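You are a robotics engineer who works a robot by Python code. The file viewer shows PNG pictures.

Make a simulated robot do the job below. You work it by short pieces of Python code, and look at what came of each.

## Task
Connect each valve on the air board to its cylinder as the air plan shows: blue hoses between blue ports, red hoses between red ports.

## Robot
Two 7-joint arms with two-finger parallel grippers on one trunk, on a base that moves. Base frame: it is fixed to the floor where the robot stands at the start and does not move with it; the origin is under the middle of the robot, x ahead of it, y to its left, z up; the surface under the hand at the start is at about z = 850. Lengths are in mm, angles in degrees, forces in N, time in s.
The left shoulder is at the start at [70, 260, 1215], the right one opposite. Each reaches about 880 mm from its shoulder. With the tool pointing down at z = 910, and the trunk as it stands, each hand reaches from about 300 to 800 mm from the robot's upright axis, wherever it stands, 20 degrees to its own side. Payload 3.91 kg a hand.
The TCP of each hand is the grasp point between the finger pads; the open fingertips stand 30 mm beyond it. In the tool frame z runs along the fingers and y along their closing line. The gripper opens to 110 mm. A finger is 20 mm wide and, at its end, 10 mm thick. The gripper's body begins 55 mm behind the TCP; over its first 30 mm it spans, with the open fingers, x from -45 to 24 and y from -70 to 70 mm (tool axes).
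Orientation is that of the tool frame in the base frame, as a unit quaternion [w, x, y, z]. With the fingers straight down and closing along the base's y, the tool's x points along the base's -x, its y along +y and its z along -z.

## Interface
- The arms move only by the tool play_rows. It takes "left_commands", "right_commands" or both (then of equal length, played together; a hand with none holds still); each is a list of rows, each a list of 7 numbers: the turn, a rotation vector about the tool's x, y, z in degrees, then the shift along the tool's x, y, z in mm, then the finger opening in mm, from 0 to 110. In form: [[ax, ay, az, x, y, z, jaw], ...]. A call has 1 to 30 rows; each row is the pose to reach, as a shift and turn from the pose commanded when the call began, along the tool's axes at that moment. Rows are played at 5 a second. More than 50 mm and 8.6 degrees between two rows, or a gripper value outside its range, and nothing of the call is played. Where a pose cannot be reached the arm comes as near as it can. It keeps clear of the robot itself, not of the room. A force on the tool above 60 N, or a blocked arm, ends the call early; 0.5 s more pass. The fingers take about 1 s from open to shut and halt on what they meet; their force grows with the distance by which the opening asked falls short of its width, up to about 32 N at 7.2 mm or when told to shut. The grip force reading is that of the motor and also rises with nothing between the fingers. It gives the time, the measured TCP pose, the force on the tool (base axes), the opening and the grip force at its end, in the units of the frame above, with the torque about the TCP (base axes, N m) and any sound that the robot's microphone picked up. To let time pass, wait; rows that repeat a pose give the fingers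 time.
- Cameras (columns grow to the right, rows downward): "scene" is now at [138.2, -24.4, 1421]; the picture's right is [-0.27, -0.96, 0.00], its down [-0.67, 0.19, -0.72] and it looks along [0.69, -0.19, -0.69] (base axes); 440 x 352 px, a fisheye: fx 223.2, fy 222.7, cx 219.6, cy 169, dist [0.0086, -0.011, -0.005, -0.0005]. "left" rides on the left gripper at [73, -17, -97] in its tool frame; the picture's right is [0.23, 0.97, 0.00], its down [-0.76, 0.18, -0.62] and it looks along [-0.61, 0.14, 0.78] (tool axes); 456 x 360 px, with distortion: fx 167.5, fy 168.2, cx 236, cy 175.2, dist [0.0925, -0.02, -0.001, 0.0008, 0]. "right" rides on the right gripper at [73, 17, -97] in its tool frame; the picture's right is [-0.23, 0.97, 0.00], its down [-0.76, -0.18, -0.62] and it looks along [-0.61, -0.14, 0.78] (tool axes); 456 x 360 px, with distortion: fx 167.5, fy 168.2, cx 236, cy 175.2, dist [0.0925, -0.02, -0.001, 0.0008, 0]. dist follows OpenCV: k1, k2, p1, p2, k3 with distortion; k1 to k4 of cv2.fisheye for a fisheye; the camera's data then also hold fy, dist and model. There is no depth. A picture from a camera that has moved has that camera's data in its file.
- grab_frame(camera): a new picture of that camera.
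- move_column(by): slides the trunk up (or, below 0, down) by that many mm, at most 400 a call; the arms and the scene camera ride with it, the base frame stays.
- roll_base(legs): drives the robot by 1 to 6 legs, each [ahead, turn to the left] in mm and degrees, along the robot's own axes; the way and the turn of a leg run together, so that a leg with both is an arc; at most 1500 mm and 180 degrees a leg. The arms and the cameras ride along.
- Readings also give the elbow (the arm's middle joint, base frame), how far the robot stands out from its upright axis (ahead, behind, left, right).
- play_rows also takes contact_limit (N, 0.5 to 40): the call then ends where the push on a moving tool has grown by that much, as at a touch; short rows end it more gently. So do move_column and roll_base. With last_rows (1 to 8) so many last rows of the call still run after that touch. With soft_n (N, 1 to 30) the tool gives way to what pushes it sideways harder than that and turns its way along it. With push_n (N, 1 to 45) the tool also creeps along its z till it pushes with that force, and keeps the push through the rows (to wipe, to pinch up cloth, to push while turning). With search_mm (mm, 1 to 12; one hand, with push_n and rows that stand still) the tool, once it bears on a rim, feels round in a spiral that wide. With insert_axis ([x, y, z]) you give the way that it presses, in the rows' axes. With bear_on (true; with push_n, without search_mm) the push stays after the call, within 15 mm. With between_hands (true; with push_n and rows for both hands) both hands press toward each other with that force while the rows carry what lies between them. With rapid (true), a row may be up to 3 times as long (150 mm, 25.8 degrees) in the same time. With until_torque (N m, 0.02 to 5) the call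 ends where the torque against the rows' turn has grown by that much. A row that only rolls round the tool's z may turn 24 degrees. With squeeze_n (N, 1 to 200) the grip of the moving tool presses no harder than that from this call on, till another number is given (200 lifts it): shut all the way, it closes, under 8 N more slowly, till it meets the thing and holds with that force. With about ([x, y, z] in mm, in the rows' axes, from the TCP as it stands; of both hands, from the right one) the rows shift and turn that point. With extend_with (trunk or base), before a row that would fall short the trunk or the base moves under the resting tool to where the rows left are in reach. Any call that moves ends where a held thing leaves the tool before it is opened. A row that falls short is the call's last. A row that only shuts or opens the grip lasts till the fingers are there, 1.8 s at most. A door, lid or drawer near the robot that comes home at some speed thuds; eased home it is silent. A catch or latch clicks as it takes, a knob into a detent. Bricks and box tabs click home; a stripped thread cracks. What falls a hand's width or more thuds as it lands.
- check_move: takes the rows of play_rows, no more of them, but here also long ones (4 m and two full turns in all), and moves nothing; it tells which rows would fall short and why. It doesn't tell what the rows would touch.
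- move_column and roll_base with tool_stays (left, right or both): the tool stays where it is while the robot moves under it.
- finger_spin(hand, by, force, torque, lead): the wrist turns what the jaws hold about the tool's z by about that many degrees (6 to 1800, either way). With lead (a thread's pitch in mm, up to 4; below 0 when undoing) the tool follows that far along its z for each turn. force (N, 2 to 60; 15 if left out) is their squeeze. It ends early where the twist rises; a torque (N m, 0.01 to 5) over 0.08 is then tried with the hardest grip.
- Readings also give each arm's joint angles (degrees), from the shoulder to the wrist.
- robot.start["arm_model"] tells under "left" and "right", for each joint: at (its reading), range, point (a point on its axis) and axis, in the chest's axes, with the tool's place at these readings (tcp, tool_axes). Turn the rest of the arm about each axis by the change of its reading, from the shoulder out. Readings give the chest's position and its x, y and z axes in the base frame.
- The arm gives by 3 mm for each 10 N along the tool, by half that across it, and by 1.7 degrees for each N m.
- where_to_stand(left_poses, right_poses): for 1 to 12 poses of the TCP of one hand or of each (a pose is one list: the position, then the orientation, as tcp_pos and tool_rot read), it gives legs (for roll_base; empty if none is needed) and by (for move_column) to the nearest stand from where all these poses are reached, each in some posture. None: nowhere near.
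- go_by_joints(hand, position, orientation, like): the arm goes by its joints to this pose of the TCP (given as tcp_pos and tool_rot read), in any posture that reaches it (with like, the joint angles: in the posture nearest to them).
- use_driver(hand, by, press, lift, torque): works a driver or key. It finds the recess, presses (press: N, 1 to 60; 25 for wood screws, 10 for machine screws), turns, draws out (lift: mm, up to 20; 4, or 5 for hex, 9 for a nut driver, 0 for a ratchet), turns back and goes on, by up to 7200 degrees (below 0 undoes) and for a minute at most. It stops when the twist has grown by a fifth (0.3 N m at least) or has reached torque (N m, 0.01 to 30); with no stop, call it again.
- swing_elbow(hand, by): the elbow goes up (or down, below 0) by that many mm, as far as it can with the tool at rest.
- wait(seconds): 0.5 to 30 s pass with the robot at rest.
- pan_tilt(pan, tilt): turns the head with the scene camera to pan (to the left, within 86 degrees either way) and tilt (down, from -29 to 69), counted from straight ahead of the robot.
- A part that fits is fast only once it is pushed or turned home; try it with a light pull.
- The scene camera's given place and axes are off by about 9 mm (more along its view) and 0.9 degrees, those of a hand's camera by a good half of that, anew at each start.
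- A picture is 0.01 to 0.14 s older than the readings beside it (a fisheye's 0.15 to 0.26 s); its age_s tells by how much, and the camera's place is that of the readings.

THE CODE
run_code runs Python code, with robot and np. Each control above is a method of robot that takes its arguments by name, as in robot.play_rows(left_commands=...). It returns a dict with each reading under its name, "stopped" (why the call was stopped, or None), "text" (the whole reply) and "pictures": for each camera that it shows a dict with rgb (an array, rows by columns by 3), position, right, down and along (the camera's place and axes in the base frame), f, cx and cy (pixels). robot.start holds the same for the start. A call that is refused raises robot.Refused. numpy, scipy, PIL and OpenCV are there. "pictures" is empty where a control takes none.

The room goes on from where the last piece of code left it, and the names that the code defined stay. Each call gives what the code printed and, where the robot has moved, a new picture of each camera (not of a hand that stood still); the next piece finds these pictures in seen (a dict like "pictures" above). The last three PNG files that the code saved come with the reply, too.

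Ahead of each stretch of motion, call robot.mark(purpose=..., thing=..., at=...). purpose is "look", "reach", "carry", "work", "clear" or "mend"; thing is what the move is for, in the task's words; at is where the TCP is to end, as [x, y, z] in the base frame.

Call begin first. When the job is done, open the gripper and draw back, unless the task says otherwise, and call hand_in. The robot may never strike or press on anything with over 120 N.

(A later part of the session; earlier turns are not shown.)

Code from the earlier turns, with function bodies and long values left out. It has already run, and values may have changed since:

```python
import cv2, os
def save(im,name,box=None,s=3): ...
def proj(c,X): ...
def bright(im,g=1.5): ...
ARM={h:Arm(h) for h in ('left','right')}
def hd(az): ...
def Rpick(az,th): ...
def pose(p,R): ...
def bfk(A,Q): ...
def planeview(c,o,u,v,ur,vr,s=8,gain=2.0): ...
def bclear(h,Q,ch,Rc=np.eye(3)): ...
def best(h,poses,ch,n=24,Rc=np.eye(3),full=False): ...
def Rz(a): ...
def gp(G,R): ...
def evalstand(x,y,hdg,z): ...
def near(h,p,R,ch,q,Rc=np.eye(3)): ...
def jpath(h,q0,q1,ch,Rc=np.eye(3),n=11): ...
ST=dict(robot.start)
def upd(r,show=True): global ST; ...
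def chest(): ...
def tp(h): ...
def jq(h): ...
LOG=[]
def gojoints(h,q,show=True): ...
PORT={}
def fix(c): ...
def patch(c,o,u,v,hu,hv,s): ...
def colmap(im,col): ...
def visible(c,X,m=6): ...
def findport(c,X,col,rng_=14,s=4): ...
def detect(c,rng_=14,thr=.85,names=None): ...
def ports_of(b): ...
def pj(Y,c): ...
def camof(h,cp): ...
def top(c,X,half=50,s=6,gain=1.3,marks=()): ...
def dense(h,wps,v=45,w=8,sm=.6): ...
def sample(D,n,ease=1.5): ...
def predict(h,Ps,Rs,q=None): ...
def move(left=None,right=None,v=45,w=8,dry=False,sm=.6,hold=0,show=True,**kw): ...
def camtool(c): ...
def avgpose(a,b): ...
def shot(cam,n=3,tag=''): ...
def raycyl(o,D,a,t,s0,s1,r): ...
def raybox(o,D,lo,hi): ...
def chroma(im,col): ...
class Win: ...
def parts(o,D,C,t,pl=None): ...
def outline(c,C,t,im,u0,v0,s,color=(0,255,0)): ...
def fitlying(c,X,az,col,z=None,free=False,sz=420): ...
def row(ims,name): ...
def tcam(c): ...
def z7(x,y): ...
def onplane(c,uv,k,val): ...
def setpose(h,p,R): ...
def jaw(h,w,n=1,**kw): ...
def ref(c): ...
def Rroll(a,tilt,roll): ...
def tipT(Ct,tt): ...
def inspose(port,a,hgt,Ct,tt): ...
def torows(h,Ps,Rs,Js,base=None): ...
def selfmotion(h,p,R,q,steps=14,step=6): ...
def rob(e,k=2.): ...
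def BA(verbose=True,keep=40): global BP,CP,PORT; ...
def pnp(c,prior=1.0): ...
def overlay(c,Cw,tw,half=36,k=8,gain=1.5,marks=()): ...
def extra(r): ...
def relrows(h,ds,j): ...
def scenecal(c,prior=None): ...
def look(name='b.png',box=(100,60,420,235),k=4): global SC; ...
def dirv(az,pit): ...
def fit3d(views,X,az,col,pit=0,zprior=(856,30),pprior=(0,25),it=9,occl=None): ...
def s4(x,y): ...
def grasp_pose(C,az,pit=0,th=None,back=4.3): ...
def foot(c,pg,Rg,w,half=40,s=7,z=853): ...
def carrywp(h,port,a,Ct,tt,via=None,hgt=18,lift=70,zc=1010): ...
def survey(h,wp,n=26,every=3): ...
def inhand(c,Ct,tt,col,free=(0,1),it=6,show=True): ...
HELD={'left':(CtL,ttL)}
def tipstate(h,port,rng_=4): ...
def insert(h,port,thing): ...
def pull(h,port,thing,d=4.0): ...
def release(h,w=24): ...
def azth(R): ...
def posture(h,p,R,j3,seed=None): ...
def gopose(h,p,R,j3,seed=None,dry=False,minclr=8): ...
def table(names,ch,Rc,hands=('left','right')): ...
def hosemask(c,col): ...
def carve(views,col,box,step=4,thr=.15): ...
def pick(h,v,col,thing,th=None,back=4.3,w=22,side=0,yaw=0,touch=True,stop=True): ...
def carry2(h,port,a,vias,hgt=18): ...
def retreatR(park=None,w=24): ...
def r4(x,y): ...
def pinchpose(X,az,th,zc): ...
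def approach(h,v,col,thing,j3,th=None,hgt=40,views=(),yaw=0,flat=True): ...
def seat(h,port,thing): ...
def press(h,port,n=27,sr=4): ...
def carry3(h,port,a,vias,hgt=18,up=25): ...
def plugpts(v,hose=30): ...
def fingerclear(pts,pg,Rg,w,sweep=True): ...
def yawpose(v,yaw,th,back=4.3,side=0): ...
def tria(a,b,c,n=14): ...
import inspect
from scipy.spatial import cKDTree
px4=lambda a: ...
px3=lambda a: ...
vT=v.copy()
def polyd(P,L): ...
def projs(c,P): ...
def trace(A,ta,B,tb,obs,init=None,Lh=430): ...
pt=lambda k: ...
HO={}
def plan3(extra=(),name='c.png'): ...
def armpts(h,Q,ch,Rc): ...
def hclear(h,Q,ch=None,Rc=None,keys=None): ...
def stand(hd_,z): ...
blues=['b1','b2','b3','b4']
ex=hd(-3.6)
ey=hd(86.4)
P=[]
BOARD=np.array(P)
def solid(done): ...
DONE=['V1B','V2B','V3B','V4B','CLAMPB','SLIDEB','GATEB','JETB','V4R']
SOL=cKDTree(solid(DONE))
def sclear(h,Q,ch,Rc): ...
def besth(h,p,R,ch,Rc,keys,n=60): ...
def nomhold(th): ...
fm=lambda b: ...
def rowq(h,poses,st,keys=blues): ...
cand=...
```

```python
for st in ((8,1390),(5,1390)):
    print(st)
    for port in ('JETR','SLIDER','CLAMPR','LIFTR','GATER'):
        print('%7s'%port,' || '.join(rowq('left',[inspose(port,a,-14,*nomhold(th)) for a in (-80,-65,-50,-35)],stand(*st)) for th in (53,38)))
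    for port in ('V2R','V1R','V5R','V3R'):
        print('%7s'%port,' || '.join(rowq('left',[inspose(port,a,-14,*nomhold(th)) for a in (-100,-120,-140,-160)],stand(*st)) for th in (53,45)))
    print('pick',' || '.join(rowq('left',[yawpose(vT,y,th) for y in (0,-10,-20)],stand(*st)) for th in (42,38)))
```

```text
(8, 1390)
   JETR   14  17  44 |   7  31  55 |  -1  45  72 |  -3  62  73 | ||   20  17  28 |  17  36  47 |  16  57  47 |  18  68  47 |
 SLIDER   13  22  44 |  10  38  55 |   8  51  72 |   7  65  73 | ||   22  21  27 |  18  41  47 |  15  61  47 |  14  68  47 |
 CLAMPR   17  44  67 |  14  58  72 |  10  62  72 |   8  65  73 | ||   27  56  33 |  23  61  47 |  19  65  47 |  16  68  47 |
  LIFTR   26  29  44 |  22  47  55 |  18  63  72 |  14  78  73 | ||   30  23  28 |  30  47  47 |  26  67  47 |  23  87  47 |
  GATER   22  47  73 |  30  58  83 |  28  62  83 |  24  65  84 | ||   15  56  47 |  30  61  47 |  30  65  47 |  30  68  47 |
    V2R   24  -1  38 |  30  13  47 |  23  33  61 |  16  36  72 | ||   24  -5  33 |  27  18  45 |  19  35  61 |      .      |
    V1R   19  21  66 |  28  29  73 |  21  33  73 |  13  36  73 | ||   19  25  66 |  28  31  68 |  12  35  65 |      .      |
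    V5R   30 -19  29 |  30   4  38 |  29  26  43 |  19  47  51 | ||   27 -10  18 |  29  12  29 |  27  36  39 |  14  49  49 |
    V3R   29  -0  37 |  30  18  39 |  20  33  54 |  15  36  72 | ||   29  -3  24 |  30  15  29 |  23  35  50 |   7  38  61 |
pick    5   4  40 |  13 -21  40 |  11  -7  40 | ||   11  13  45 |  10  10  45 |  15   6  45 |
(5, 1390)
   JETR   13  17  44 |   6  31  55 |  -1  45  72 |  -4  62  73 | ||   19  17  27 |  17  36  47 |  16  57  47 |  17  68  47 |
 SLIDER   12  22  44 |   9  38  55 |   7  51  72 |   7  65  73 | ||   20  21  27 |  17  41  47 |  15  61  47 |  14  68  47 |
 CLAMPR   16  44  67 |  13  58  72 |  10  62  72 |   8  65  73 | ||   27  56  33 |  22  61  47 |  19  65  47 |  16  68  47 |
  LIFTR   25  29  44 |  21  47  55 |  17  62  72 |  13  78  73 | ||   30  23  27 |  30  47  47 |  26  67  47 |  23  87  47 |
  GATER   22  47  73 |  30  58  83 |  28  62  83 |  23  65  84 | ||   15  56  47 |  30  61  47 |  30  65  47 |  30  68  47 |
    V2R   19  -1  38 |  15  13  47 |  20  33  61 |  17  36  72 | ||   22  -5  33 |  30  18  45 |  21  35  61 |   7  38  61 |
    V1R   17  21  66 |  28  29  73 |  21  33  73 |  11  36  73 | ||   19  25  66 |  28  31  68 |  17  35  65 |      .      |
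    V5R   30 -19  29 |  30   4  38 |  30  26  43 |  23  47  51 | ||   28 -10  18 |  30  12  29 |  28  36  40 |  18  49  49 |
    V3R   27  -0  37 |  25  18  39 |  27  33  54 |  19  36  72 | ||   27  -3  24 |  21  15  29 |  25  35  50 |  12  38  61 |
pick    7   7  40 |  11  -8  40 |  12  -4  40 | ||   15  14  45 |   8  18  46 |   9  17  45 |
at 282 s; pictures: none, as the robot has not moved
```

```python
pg,Rg=yawpose(vT,-5,38,back=7.5)
robot.mark(purpose='reach',thing='red hose of V4, cylinder end',at=list(pg))
r=upd(robot.roll_base(legs=[[0,-12]]),False);print(r['stopped'],chest(),r['time_s'])
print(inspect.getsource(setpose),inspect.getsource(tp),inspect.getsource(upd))
look('b.png',(60,0,440,260),4);Rp=shot('right');Lp=shot('left');detect(Rp,10);dR=ref(Rp);detect(Lp,10);dL=ref(Lp)
print(list(Rp['det']),dR['tp'][0]-tp('right')[0],list(Lp['det']),dL['tp'][0]-tp('left')[0],tp('left')[0])
save(bright(Lp['rgb'],1.4),'c.png',None,3)
```

```text
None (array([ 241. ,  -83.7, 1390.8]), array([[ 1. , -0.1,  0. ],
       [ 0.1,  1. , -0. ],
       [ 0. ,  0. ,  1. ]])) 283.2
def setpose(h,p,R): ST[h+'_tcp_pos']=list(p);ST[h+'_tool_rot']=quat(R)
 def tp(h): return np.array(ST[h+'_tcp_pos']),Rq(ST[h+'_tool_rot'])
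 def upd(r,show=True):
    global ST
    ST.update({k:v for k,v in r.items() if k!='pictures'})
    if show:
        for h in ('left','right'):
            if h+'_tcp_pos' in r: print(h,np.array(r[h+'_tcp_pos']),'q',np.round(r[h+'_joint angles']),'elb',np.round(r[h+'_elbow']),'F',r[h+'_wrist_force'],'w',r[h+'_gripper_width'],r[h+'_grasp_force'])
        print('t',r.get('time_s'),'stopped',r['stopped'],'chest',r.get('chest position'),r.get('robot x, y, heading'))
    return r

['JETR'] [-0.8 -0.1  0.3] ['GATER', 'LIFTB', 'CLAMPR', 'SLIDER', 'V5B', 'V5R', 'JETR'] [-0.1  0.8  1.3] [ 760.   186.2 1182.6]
at 283 s; pictures: scene, right, left, b.png, c.png
```

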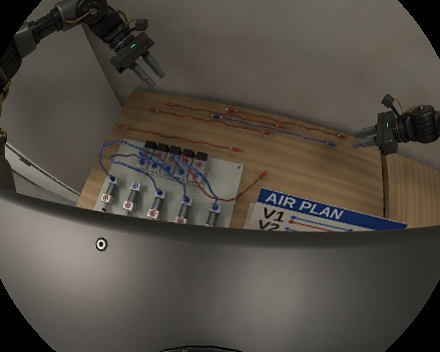

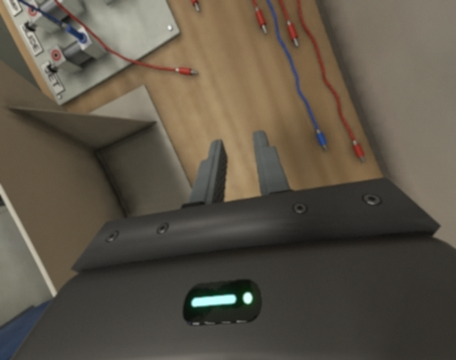

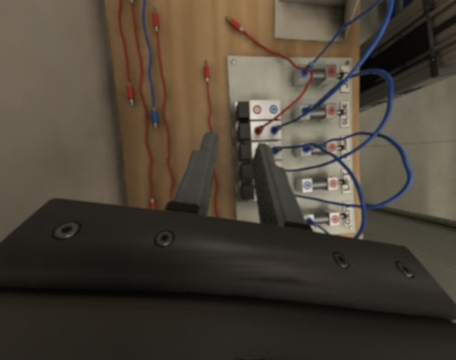

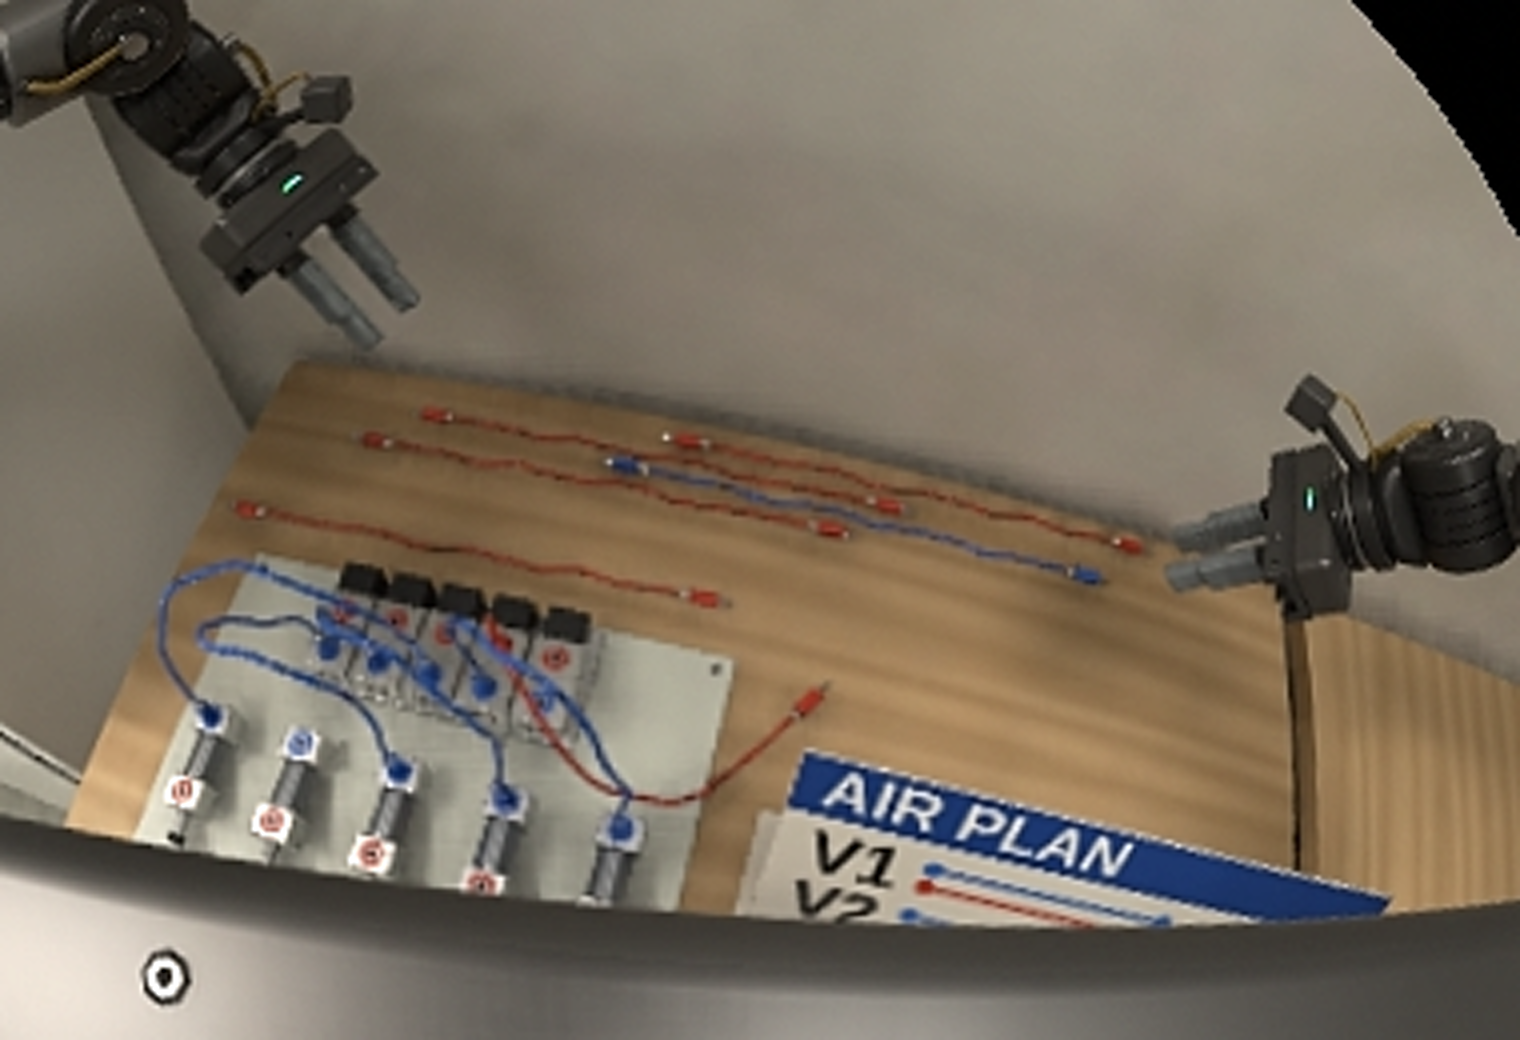

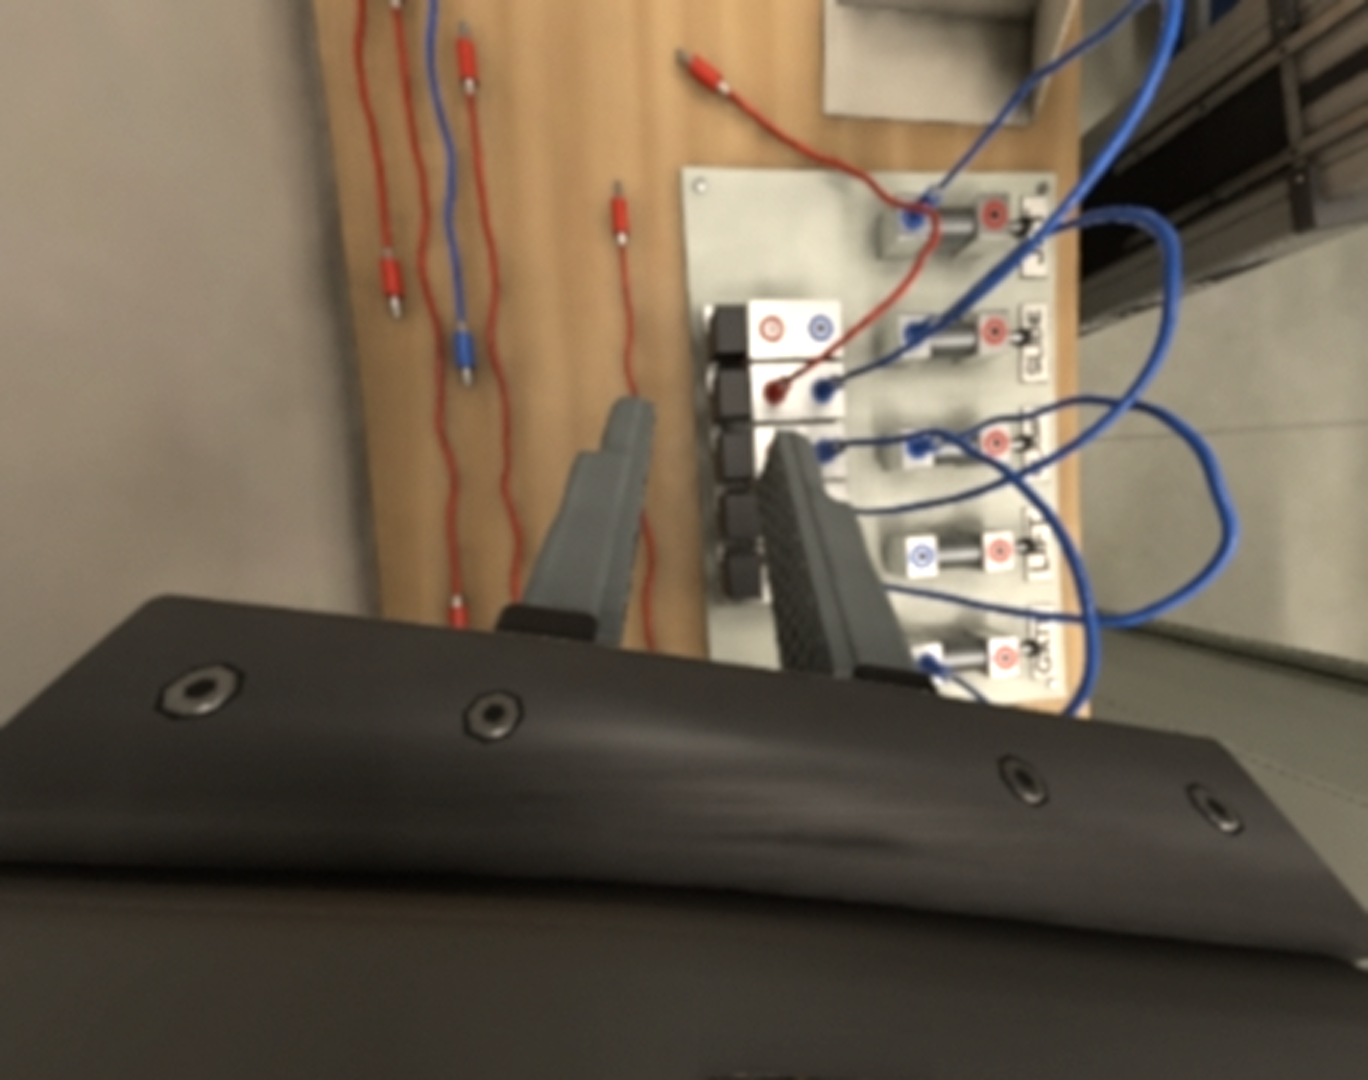

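```python
v,ims=fit3d([SC,dR,dL],vT[:3],vT[3],'R',vT[4],zprior=(857,3),pprior=(0,6));row(ims,'a.png');vT=v.copy()
def family(h,p,R,keys=None,seed=None,step=2):
    ch,Rc=chest();q=posture(h,p,R,-120,seed);Q=selfmotion(h,p,R,q,40,4)[::step];c,e=bclear(h,Q,ch,Rc);hc=hclear(h,Q,ch,Rc,keys);so=sclear(h,Q,ch,Rc)
    A=ARM[h];m=np.minimum(Q-A.rg[:,0],A.rg[:,1]-Q).min(1)
    for i in range(len(Q)): print(Q[i].round(),'elb',e[i].round(),'clr',c[i,[0,1,2,4]].round(),'m %.0f so %.0f'%(m[i],so[i]),{k:int(x[i]) for k,x in hc.items()})
    return Q
def pathclear(h,Q,keys=None):
    ch,Rc=chest();c,e=bclear(h,Q,ch,Rc);hc=hclear(h,Q,ch,Rc,keys);so=sclear(h,Q,ch,Rc);A=ARM[h];m=np.minimum(Q-A.rg[:,0],A.rg[:,1]-Q)
    print('  clr',c[:,[0,1,2,4]].min(0).round(),'so %.0f'%so.min(),'jm',m.min(0).round(),{k:(int(x.min()),int(x.argmin())) for k,x in hc.items()},'of',len(Q),'q',Q[-1].round())
def wpclear(h,wp,keys=None,q=None,n=26,start=None):
    if start is not None: sv=(ST[h+'_tcp_pos'],ST[h+'_tool_rot']);setpose(h,*start)
    Ps,Rs,Js=sample(dense(h,wp),n)
    if start is not None: ST[h+'_tcp_pos'],ST[h+'_tool_rot']=sv
    Q,ok,c,e=predict(h,Ps,Rs,q);print('ok' if ok.all() else 'SHORT %s'%np.where(~ok)[0],end='');pathclear(h,Q,keys);return Q,Ps
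pg,Rg=yawpose(vT,-5,38,back=7.5);print(pg)
Q=family('left',pg,Rg)
```

```text
plug [ 669.9 -159.7  855.9  -37.     1.2] sd [0.2 0.2 0.2 0.7 1.2] fit [0.055, 0.079, 0.068]
[ 655.8 -147.9  879.4]
[   8.   -1.  -53.   92.   -4.  -60. -169.] elb [ 361.  161. 1020.] clr [ 49. 366.  21. 254.] m 3 so 43 {'b3': 123, 'b1': 73, 'b2': 7, 'b4': -30, 'r4': -1}
[  11.    1.  -56.   92.   -6.  -59. -163.] elb [ 376.  174. 1023.] clr [ 49. 350.  28. 254.] m 9 so 43 {'b3': 111, 'b1': 59, 'b2': 0, 'b4': -24, 'r4': -1}
[  14.    3.  -60.   92.   -8.  -59. -156.] elb [ 391.  185. 1027.] clr [ 49. 335.  36. 254.] m 16 so 43 {'b3': 99, 'b1': 45, 'b2': -9, 'b4': -19, 'r4': -1}
[  17.    4.  -63.   92.   -9.  -59. -150.] elb [ 407.  195. 1032.] clr [ 49. 322.  45. 254.] m 22 so 43 {'b3': 87, 'b1': 31, 'b2': -18, 'b4': -15, 'r4': -1}
[  20.    5.  -67.   92.  -11.  -58. -144.] elb [ 424.  204. 1039.] clr [ 49. 310.  54. 254.] m 28 so 43 {'b3': 76, 'b1': 17, 'b2': -27, 'b4': -11, 'r4': -1}
[  23.    6.  -71.   92.  -12.  -58. -138.] elb [ 440.  212. 1047.] clr [ 49. 300.  63. 254.] m 29 so 43 {'b3': 64, 'b1': 4, 'b2': -36, 'b4': -8, 'r4': -1}
[  26.    7.  -75.   92.  -14.  -57. -132.] elb [ 457.  218. 1055.] clr [ 49. 293.  72. 254.] m 30 so 43 {'b3': 51, 'b1': -7, 'b2': -43, 'b4': -5, 'r4': -1}
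[  30.    8.  -79.   92.  -15.  -57. -127.] elb [ 474.  223. 1065.] clr [ 49. 287.  81. 254.] m 31 so 43 {'b3': 40, 'b1': -21, 'b2': -45, 'b4': -2, 'r4': -1}
[  33.    8.  -84.   92.  -16.  -56. -121.] elb [ 491.  226. 1076.] clr [ 49. 284.  91. 254.] m 31 so 43 {'b3': 29, 'b1': -36, 'b2': -39, 'b4': 0, 'r4': -1}
[  37.    8.  -88.   92.  -16.  -55. -115.] elb [ 508.  227. 1088.] clr [ 49. 281.  99. 254.] m 31 so 43 {'b3': 17, 'b1': -50, 'b2': -32, 'b4': -8, 'r4': -1}
[  40.    8.  -92.   92.  -17.  -55. -110.] elb [ 524.  227. 1100.] clr [ 49. 280. 107. 254.] m 31 so 43 {'b3': 1, 'b1': -60, 'b2': -29, 'b4': -17, 'r4': -1}
[  44.    7.  -97.   92.  -17.  -54. -104.] elb [ 540.  226. 1114.] clr [ 49. 281. 115. 254.] m 30 so 43 {'b3': -12, 'b1': -53, 'b2': -43, 'b4': -26, 'r4': -1}
[  47.    6. -101.   92.  -18.  -53.  -98.] elb [ 555.  222. 1128.] clr [ 49. 283. 121. 254.] m 29 so 43 {'b3': -19, 'b1': -32, 'b2': -54, 'b4': -34, 'r4': -1}
[  50.    5. -106.   92.  -18.  -52.  -93.] elb [ 569.  217. 1143.] clr [ 49. 288. 127. 254.] m 28 so 43 {'b3': -17, 'b1': -12, 'b2': -39, 'b4': -37, 'r4': -1}
[  54.    4. -110.   92.  -18.  -51.  -87.] elb [ 582.  210. 1158.] clr [ 49. 294. 132. 254.] m 27 so 43 {'b3': -6, 'b1': 8, 'b2': -23, 'b4': -34, 'r4': -1}
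[  57.    2. -115.   92.  -17.  -51.  -82.] elb [ 594.  202. 1174.] clr [ 49. 301. 136. 254.] m 25 so 43 {'b3': 9, 'b1': 28, 'b2': -7, 'b4': -27, 'r4': -1}
[  60.    1. -119.   92.  -17.  -50.  -77.] elb [ 605.  192. 1189.] clr [ 49. 311. 138. 254.] m 24 so 43 {'b3': 28, 'b1': 49, 'b2': 6, 'b4': -19, 'r4': -1}
[  63.   -2. -124.   92.  -16.  -49.  -71.] elb [ 615.  180. 1205.] clr [ 49. 322. 140. 254.] m 21 so 43 {'b3': 48, 'b1': 65, 'b2': 19, 'b4': -11, 'r4': -1}
[  66.   -4. -128.   92.  -16.  -48.  -66.] elb [ 623.  166. 1221.] clr [ 49. 335. 141. 254.] m 19 so 43 {'b3': 69, 'b1': 82, 'b2': 33, 'b4': -3, 'r4': -1}
[  69.   -7. -133.   92.  -15.  -47.  -61.] elb [ 629.  151. 1237.] clr [ 49. 350. 141. 250.] m 14 so 43 {'b3': 91, 'b1': 98, 'b2': 45, 'b4': 3, 'r4': -1}
[  71.   -9. -137.   92.  -14.  -47.  -55.] elb [ 634.  135. 1252.] clr [ 49. 366. 141. 244.] m 10 so 43 {'b3': 109, 'b1': 112, 'b2': 56, 'b4': 11, 'r4': -1}
[  74.  -12. -141.   92.  -13.  -46.  -50.] elb [ 637.  117. 1267.] clr [ 49. 373. 139. 240.] m 6 so 43 {'b3': 127, 'b1': 126, 'b2': 66, 'b4': 15, 'r4': -1}
at 283 s; pictures: a.png
```

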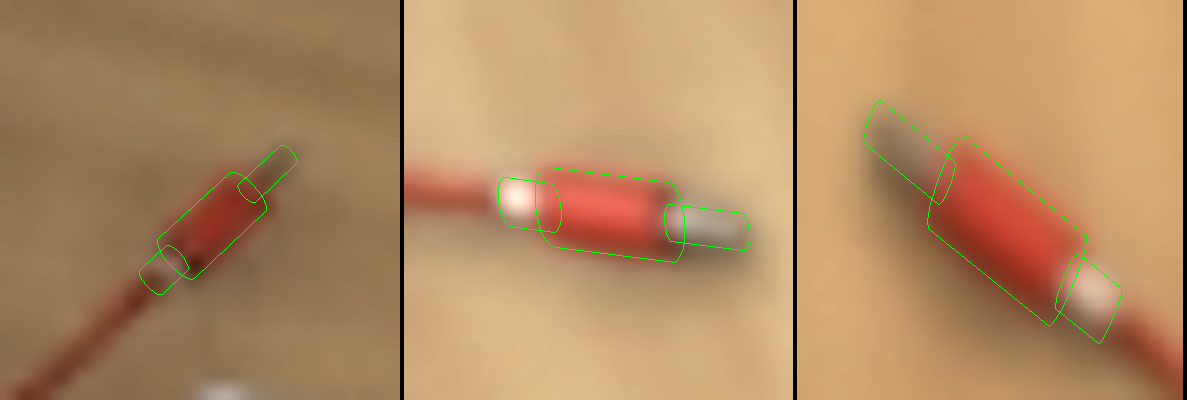

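```python
def simcarry(h,pg,Rg,q,hold,port,a,vias,keys=None,**kw):
    sv=(ST[h+'_tcp_pos'],ST[h+'_tool_rot'],HELD.get(h));setpose(h,pg,Rg);HELD[h]=hold
    wp=carry3(h,port,a,vias,**kw);wp.append((wp[-1][0]-[0,0,32],wp[-1][1],0));o=wpclear(h,wp,keys,q,n=32)
    ST[h+'_tcp_pos'],ST[h+'_tool_rot'],HELD[h]=sv;return o
pg,Rg=yawpose(vT,-14,38,back=7.5)
qa=posture('left',pg+[0,0,40],Rg,-135);print(qa.round());pathclear('left',np.linspace(jq('left'),qa,20))
Q,_=wpclear('left',[(pg,Rg,22)],q=qa,n=5,start=(pg+[0,0,40],Rg));qg=Q[-1]
for vias in ([(680,-135,1000,-55,38,20),(690,-50,1130,-60,42,80),(640,70,1200,-60,48,140),(520,80,1195,-60,0,175),(425,20,1130,-58,0,180)],
             [(680,-135,1000,-55,38,20),(680,-70,1130,-55,42,80),(610,30,1190,-55,48,140),(500,40,1185,-55,0,175),(425,5,1110,-55,0,180)]):
  for a in (-65,-55):
    Q,Ps=simcarry('left',pg,Rg,qg,nomhold(38),'JETR',a,vias,keys=blues,hgt=18,up=40)
print(Q[::3].round())
```

```text
[  78.   -7. -136.   98.  -12.  -42.  -62.]
  clr [ 58.  78. 156. 100.] so 77 jm [70. 16. 11. 46. 23. 72. 24.] {'b3': (114, 8), 'b1': (133, 19), 'b2': (76, 19), 'b4': (18, 19), 'r4': (38, 19)} of 20 q [  78.   -7. -136.   98.  -12.  -42.  -62.]
ok  clr [ 60. 349. 146. 232.] so 43 jm [ 93.  15.   7.  47.  72.  74. 106.] {'b3': (104, 4), 'b1': (109, 4), 'b2': (54, 4), 'b4': (11, 4), 'r4': (-1, 4)} of 5 q [  73.   -8. -140.   91.   -7.  -40.  -66.]
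SHORT [19 20 21 22 23 24 25 26 27 28]  clr [ 62.   2.   8. 200.] so 47 jm [49. 16.  1.  1. 52. 71. 99.] {'b1': (12, 25), 'b2': (-12, 24), 'b3': (39, 24), 'b4': (20, 0)} of 32 q [  5.  45. -80. 127.   2. -33.  16.]
SHORT [19 20 21 22 23 24 25 26 27 28]  clr [ 62.   2.   3. 200.] so 47 jm [44. 16.  1.  1. 52. 68. 99.] {'b1': (12, 25), 'b2': (-12, 24), 'b3': (39, 24), 'b4': (20, 0)} of 32 q [-22.  34. -49. 128.  -7. -36.   5.]
SHORT [17 18 19 20 21 22 23 24 25 26 27 28]  clr [ 62.   8.   4. 207.] so 47 jm [52. 16.  1.  1. 47. 69. 92.] {'b1': (15, 24), 'b2': (-10, 24), 'b3': (43, 24), 'b4': (13, 24)} of 32 q [  4.  44. -77. 127.  -0. -33.  16.]
SHORT [17 18 19 20 21 22 23 24 25 26 27 28]  clr [ 62.   8.   3. 207.] so 47 jm [43. 16.  1.  1. 47. 67. 92.] {'b1': (15, 24), 'b2': (-10, 24), 'b3': (43, 24), 'b4': (13, 24)} of 32 q [-23.  33. -47. 128.  -8. -36.   4.]
[[  75.   -7. -137.   95.  -10.  -40.  -63.]
 [  85.    1. -124.  107.  -24.  -37.  -39.]
 [  88.    8. -117.  115.  -30.  -37.  -16.]
 [  92.   13. -113.  122.  -35.  -36.   10.]
 [  95.   20. -110.  130.  -37.  -36.   34.]
 [  97.   27. -110.  139.  -36.  -38.   55.]
 [ 116.   27. -140.  143.   -3.  -35.   66.]
 [ 107.   42. -127.  143.  -15.  -24.   80.]
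 [  95.   54. -146.  143.   10.  -18.   62.]
 [ -20.   43.  -52.  143.   -3.  -40.    9.]
 [ -23.   34.  -47.  132.   -9.  -39.    5.]]
at 283 s; pictures: none, as the robot has not moved
```

```python
A=ARM['left'];print(A.rg.T);ch,Rc=chest();t,R,ps,ax=bfk(A,jq('left')[None]);print((ps[0]@Rc.T+ch).round(),np.linalg.norm(ps[0,5]-t[0]))
SH=ps[0,1]@Rc.T+ch;LW=np.linalg.norm(ps[0,5]-t[0])
for j4 in (120,130,135,140,143):
    q=jq('left').copy();q[3]=j4;_,_,p_,_=bfk(A,q[None]);print(j4,np.linalg.norm(p_[0,5]-p_[0,1]).round())
for z in (1170,1100):
  for tilt in (30,42,53):
    print('z',z,'tilt',tilt,' headings -110,-90,-70,-50,-30')
    for xy in ((600,140),(540,110),(520,40),(480,-20),(440,0)):
        print('  ',xy,[int(np.linalg.norm(np.array([*xy,z])-Rpick(a,tilt)[:,2]*LW-SH)) for a in (-110,-90,-70,-50,-30)])
```

```text
[[ -66.  -23. -147.    2.  -84. -115. -172.]
 [ 170.  147.  147.  144.   84.  115.  172.]]
[[ 291.  110. 1391.]
 [ 284.  182. 1391.]
 [ 363.  262. 1407.]
 [ 570.  427. 1439.]
 [ 768.  307. 1405.]
 [ 795.  299. 1333.]
 [ 785.  267. 1290.]] 189.99999834261965
120 395.0
130 351.0
135 329.0
140 306.0
143 292.0
z 1170 tilt 30  headings -110,-90,-70,-50,-30
   (600, 140) [356, 325, 292, 262, 240]
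   (540, 110) [294, 263, 231, 203, 184]
   (520, 40) [279, 247, 217, 196, 189]
   (480, -20) [261, 230, 206, 195, 200]
   (440, 0) [217, 187, 164, 155, 163]
z 1170 tilt 42  headings -110,-90,-70,-50,-30
   (600, 140) [376, 336, 294, 253, 221]
   (540, 110) [313, 273, 232, 193, 166]
   (520, 40) [291, 249, 209, 179, 168]
   (480, -20) [265, 224, 191, 174, 181]
   (440, 0) [223, 183, 151, 138, 150]
z 1170 tilt 53  headings -110,-90,-70,-50,-30
   (600, 140) [396, 351, 302, 254, 215]
   (540, 110) [333, 288, 240, 196, 164]
   (520, 40) [307, 259, 212, 176, 163]
   (480, -20) [276, 228, 189, 168, 177]
   (440, 0) [237, 191, 154, 138, 152]
z 1100 tilt 30  headings -110,-90,-70,-50,-30
   (600, 140) [373, 344, 314, 286, 265]
   (540, 110) [315, 286, 257, 232, 216]
   (520, 40) [301, 272, 245, 226, 220]
   (480, -20) [284, 256, 235, 225, 230]
   (440, 0) [245, 219, 199, 192, 199]
z 1100 tilt 42  headings -110,-90,-70,-50,-30
   (600, 140) [397, 360, 320, 283, 255]
   (540, 110) [338, 301, 264, 231, 209]
   (520, 40) [318, 280, 245, 219, 211]
   (480, -20) [294, 258, 229, 215, 221]
   (440, 0) [257, 223, 197, 187, 196]
z 1100 tilt 53  headings -110,-90,-70,-50,-30
   (600, 140) [420, 378, 333, 290, 257]
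   (540, 110) [362, 321, 279, 241, 216]
   (520, 40) [337, 295, 255, 226, 215]
   (480, -20) [310, 268, 235, 219, 226]
   (440, 0) [275, 237, 209, 197, 207]
at 283 s; pictures: none, as the robot has not moved
```

```python
v=approach('left',vT,'R','red hose of V4, cylinder end',-135,th=38,views=[SC,dR],yaw=-14)
```

```text
goto left [  78.   -7. -136.   97.  -12.  -41.  -62.] elb [ 649.  150. 1291.] minclr [ 60.  78. 156.  59.  99.] path [[775.0, 125.0, 1093.0], [765.0, 27.0, 998.0], [717.0, -78.0, 939.0]]
left [ 660.6 -148.8  919.3] q [  74.   -4. -130.   97.  -16.  -42.  -67.] elb [645.3, 170.6, 1266.3] F [-0.1, 0.3, 0.2] t 285.7 None None
plug [ 670.6 -160.3  856.1  -37.3   -0. ] sd [0.1 0.1 0.2 0.3 0.5] fit [0.071, 0.048, 0.101]
at 286 s; pictures: scene, left, c.png
```

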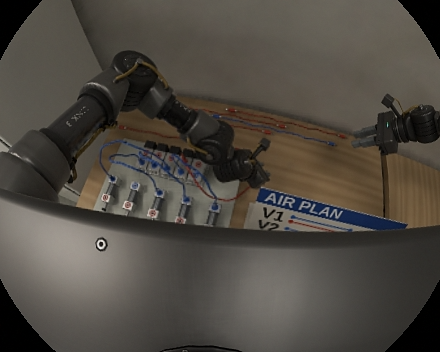

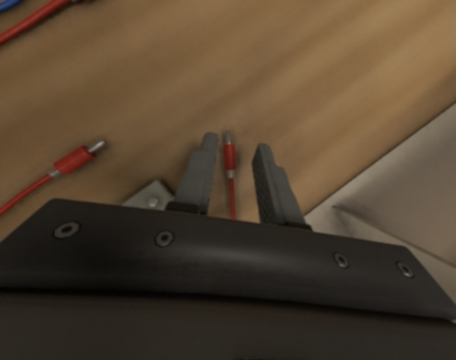

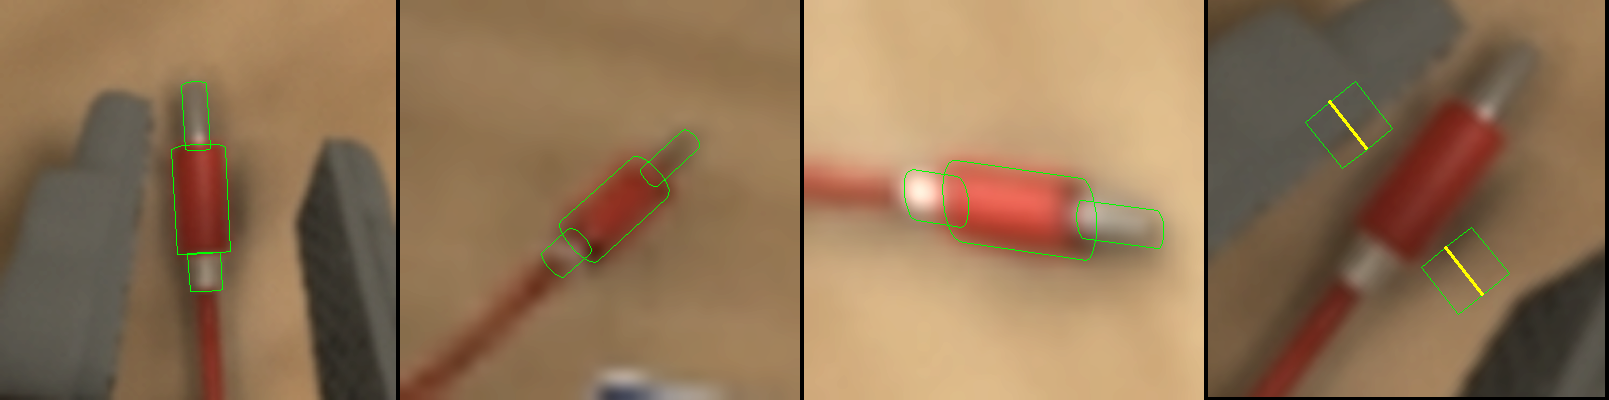

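```python
c2=pick('left',v,'R','red hose of V4, cylinder end',th=38,back=7.2,w=25,yaw=-14)
look('b.png',(60,0,440,260),4)
```

```text
before descent, off by [ 0.6 -1.   0.1]
down, off by [-1.   0.2  0.1] touch
left jaw 11.2 32.3 F [-0.7, -1.1, 0.5] None
depth off nominal -0.1
in hand: along 2.9 side 0.5 fit 0.17
held [ 2.3  0.5 32. ] alpha 51.9 finger corner to sleeve end 7.4
at 289 s; pictures: scene, left, a.png, b.png
```

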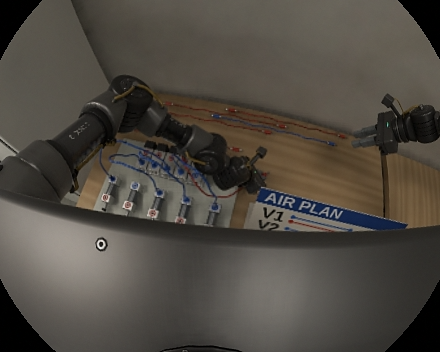

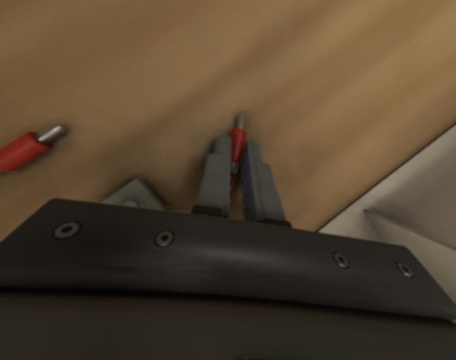

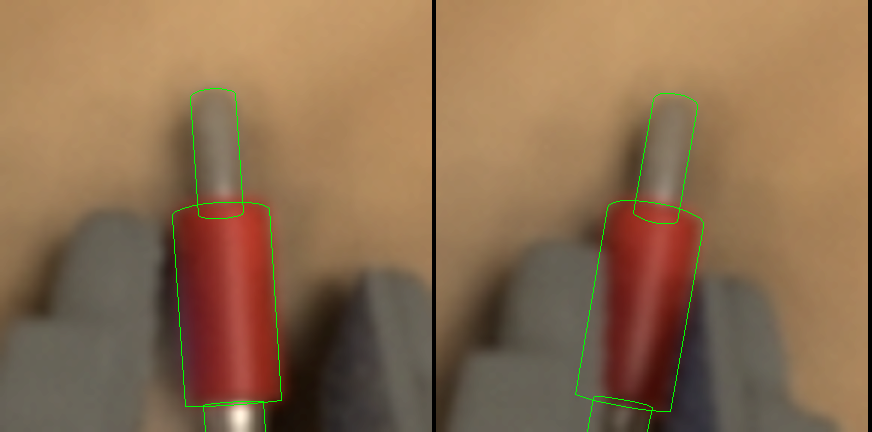

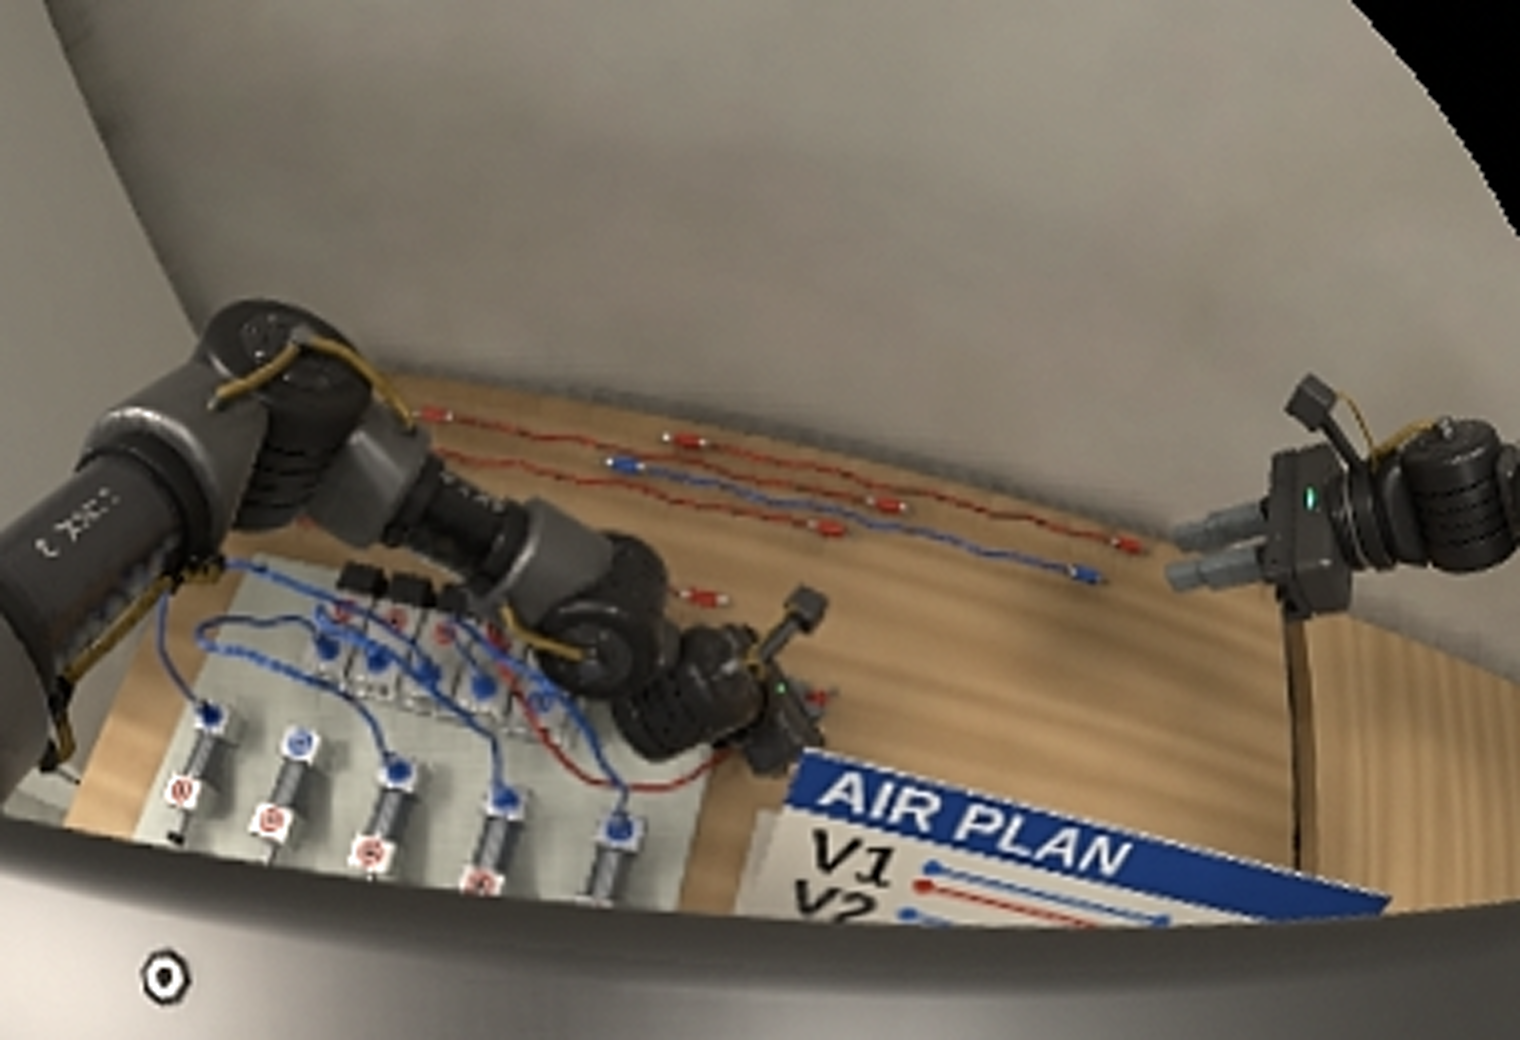

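```python
def W3(h,vias,jw=0,al=None):
    sg=1 if h=='right' else -1
    if al is None: tt_=HELD[h][1];al=np.degrees(np.arctan2(tt_[0],tt_[2]))
    return [(np.array(w_[:3],float),Rroll(w_[3],w_[4] or al,sg*w_[5]),jw) for w_ in vias]
def down(h,port,a,vias,hgt=20,up=30):
    p1,R1=inspose(port,a,hgt,*HELD[h]);return W3(h,vias)+[(p1+[0,0,up],R1,0),(p1,R1,0)]
def simback(h,wp1,D,wp2,keys=blues,q=None,start=None):
    Q,Ps=wpclear(h,wp1,keys,q,start=start);ch,Rc=chest();sv=ST['chest position'];sh=-D*Rc[:,0]*[1,1,0]
    try:
        o=[]
        for u in np.linspace(0,1,8):
            ST['chest position']=list(ch+sh*u);o.append(min(x.min() for x in hclear(h,Q[-1],keys=keys).values()))
        print('  crossing',np.round(o),'hand at',(wp1[-1][0]+sh).round())
        Q2,_=wpclear(h,wp2+[(wp2[-1][0]-[0,0,34],wp2[-1][1],0)],keys,Q[-1],start=(wp1[-1][0]+sh,wp1[-1][1]))
    finally: ST['chest position']=sv
    return Q,Q2
p,R=tp('left');print(jq('left').round())
wp1=[(p+[0,0,30],R,0)]+W3('left',[(690,-130,1000,-60,38,15),(705,-40,1115,-75,40,70),(695,85,1175,-85,45,135),(655,145,1180,-88,48,175),(615,95,1172,-85,50,180)])
for D in (150,180):
    for a in (-70,-60):
        wp2=down('left','JETR',a,[(438,25,1090,-75,0,180)])
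        Q,Q2=simback('left',wp1,D,wp2)
```

```text
[  66.   -1. -127.   92.  -12.  -41.  -79.]
ok  clr [ 67.   1. 155. 163.] so 62 jm [81. 23. 22. 11. 40. 74. 96.] {'b1': (70, 25), 'b2': (39, 0), 'b3': (54, 25), 'b4': (7, 0)} of 26 q [ 83.  57. -92. 133. -39.   6.  74.]
  crossing [54. 59. 50. 46. 49. 57. 69. 85.] hand at [ 466.   80. 1172.]
ok  clr [127.  98. 136. 422.] so 44 jm [88. 65. 48.  8. 46. 91. 98.] {'b1': (75, 12), 'b2': (29, 25), 'b3': (131, 18), 'b4': (56, 19)} of 26 q [ 45.  42. -99. 114.  -9. -19.  46.]
ok  clr [ 67.   1. 155. 163.] so 62 jm [81. 23. 22. 11. 40. 74. 96.] {'b1': (70, 25), 'b2': (39, 0), 'b3': (54, 25), 'b4': (7, 0)} of 26 q [ 83.  57. -92. 133. -39.   6.  74.]
  crossing [54. 59. 50. 46. 49. 57. 69. 85.] hand at [ 466.   80. 1172.]
ok  clr [118.  98. 122. 422.] so 53 jm [88. 65. 50.  8. 46. 81. 98.] {'b1': (77, 9), 'b2': (43, 25), 'b3': (135, 4), 'b4': (58, 19)} of 26 q [ 39.  42. -97. 117.  -1. -29.  45.]
ok  clr [ 67.   1. 155. 163.] so 62 jm [81. 23. 22. 11. 40. 74. 96.] {'b1': (70, 25), 'b2': (39, 0), 'b3': (54, 25), 'b4': (7, 0)} of 26 q [ 83.  57. -92. 133. -39.   6.  74.]
  crossing [ 54.  56.  48.  47.  55.  69.  88. 102.] hand at [ 436.   77. 1172.]
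ok  clr [127. 122. 165. 450.] so 44 jm [88. 64. 48. 11. 46. 95. 98.] {'b1': (75, 12), 'b2': (29, 25), 'b3': (131, 17), 'b4': (56, 19)} of 26 q [ 48.  41. -99. 110. -11. -16.  49.]
ok  clr [ 67.   1. 155. 163.] so 62 jm [81. 23. 22. 11. 40. 74. 96.] {'b1': (70, 25), 'b2': (39, 0), 'b3': (54, 25), 'b4': (7, 0)} of 26 q [ 83.  57. -92. 133. -39.   6.  74.]
  crossing [ 54.  56.  48.  47.  55.  69.  88. 102.] hand at [ 436.   77. 1172.]
ok  clr [118. 122. 151. 450.] so 53 jm [88. 64. 49. 11. 46. 85. 98.] {'b1': (77, 11), 'b2': (43, 25), 'b3': (139, 12), 'b4': (58, 19)} of 26 q [ 43.  41. -98. 114.  -3. -26.  49.]
at 289 s; pictures: none, as the robot has not moved
```

```python
def elbs(h,Q): 
    ch,Rc=chest();c,e=bclear(h,Q,ch,Rc);print('   elbows',[(*e[i].round().astype(int).tolist(),int(c[i,1])) for i in range(len(Q)//2,len(Q),3)])
for vias in ([(690,-130,1000,-55,38,15),(700,-40,1115,-58,38,70),(690,70,1170,-60,40,135),(640,125,1172,-60,42,178)],
             [(690,-130,1000,-55,38,15),(705,-40,1115,-60,36,70),(700,70,1165,-65,36,135),(650,125,1165,-70,36,178)],
             [(690,-130,1000,-55,38,15),(715,-40,1115,-55,40,70),(715,70,1165,-50,44,135),(665,125,1170,-50,48,178)],
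             [(690,-130,1000,-55,38,15),(715,-40,1115,-65,40,70),(715,60,1165,-70,44,135),(680,115,1170,-75,48,178)]):
    wp1=[(p+[0,0,30],R,0)]+W3('left',vias)
    wp2=down('left','JETR',-65,[(450,45,1150,-75,48,180),(436,15,1070,-70,0,180)])
    Q,Q2=simback('left',wp1,190,wp2);elbs('left',Q)
```

```text
ok  clr [ 65.   6. 155. 189.] so 63 jm [81. 23. 22.  5. 34. 73. 74.] {'b1': (75, 25), 'b2': (39, 0), 'b3': (70, 0), 'b4': (8, 0)} of 26 q [ 88.  57. -92. 139. -47. -14.  98.]
  crossing [75. 63. 48. 40. 42. 54. 72. 93.] hand at [ 451.  106. 1172.]
ok  clr [123. 124. 170. 448.] so 51 jm [83. 63. 50.  5. 38. 91. 75.] {'b1': (81, 14), 'b2': (36, 25), 'b3': (138, 19), 'b4': (57, 20)} of 26 q [ 46.  40. -97. 111.  -8. -20.  50.]
   elbows [(609, 378, 1368, 124), (582, 417, 1377, 86), (551, 452, 1384, 53), (517, 482, 1382, 25), (485, 504, 1381, 5)]
ok  clr [ 65.  20. 154. 182.] so 62 jm [80. 23. 22. 11. 31. 73. 82.] {'b1': (85, 0), 'b2': (38, 0), 'b3': (69, 0), 'b4': (7, 0)} of 26 q [ 89.  53. -91. 133. -53.  -4.  90.]
  crossing [77. 65. 47. 35. 33. 43. 60. 81.] hand at [ 461.  106. 1165.]
ok  clr [123. 122. 170. 437.] so 51 jm [82. 63. 52. 11. 32. 91. 82.] {'b1': (81, 14), 'b2': (36, 25), 'b3': (138, 19), 'b4': (57, 20)} of 26 q [ 45.  40. -95. 111. -10. -20.  49.]
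   elbows [(615, 367, 1373, 135), (592, 404, 1382, 99), (565, 437, 1388, 67), (536, 466, 1388, 40), (508, 489, 1386, 19)]
ok  clr [ 65.   3. 155. 183.] so 64 jm [85. 23. 22.  5. 37. 73. 73.] {'b1': (63, 25), 'b2': (39, 0), 'b3': (58, 23), 'b4': (8, 0)} of 26 q [ 82.  58. -90. 139. -41. -24.  99.]
  crossing [61. 55. 55. 45. 38. 41. 54. 72.] hand at [ 476.  106. 1170.]
ok  clr [123. 125. 170. 446.] so 51 jm [88. 63. 51.  5. 43. 91. 74.] {'b1': (81, 16), 'b2': (36, 25), 'b3': (138, 20), 'b4': (57, 21)} of 26 q [ 45.  40. -96. 111.  -9. -20.  49.]
   elbows [(605, 382, 1354, 120), (581, 417, 1360, 86), (553, 449, 1366, 56), (515, 482, 1361, 25), (478, 507, 1359, 3)]
ok  clr [ 65.  11. 154. 168.] so 62 jm [85. 23. 22. 19. 40. 73. 96.] {'b1': (84, 0), 'b2': (38, 0), 'b3': (64, 25), 'b4': (7, 0)} of 26 q [ 82.  55. -88. 125. -42.   4.  75.]
  crossing [65. 56. 57. 56. 44. 41. 48. 63.] hand at [ 491.   96. 1170.]
ok  clr [123. 125. 170. 409.] so 51 jm [89. 64. 52. 12. 42. 91. 92.] {'b1': (81, 14), 'b2': (36, 25), 'b3': (127, 0), 'b4': (57, 20)} of 26 q [ 44.  41. -95. 111. -10. -20.  49.]
   elbows [(602, 387, 1358, 115), (578, 421, 1362, 83), (551, 450, 1365, 55), (520, 478, 1360, 29), (492, 498, 1357, 11)]
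at 289 s; pictures: none, as the robot has not moved
```

```python
sc=[c for c in LOG if c['cam']=='scene'];print(len(sc))
seenk=[];ims=[]
for c in sc:
    k=(tuple(np.round(c['along'],1)),tuple(np.round(np.array(c['position'])/60)))
    if k not in seenk: seenk.append(k);ims.append(c);print(np.round(c['position']),np.round(c['along'],2))
ims=ims[:6]
def mk(c):
    im=bright(c['rgb'],1.5).copy()
    for X in ([300,-700,1400],[400,-690,1400],[490,-680,1400]):
        u=proj(c,np.array(X,float))
        if np.isfinite(u).all(): cv2.circle(im,tuple(int(a) for a in u),3,(255,255,0),1)
    return cv2.resize(im,None,fx=1.5,fy=1.5)
row([mk(c) for c in ims[:3]],'a.png')
if len(ims)>3: row([mk(c) for c in ims[3:]],'c.png')
print({k:v for k,v in ST.items() if 'stands' in k or 'out' in k},ST['right_elbow'],ST['left_elbow'])
```

```text
31
[ 366. -153. 1591.] [ 0.6 -0.4 -0.7]
[ 352.  -54. 1560.] [ 0.4  0.1 -0.9]
[ 348.  -42. 1563.] [ 0.4  0.2 -0.9]
{'stands out': [486.0, 284.0, 328.0, 693.0], "right joints allow a turn about the tool's z of": [280.0, -60.0], "left joints allow a turn about the tool's z of": [110.0, -240.0]} [490.0, -684.4, 1371.9] [624.6, 191.0, 1217.9]
at 289 s; pictures: a.png
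```

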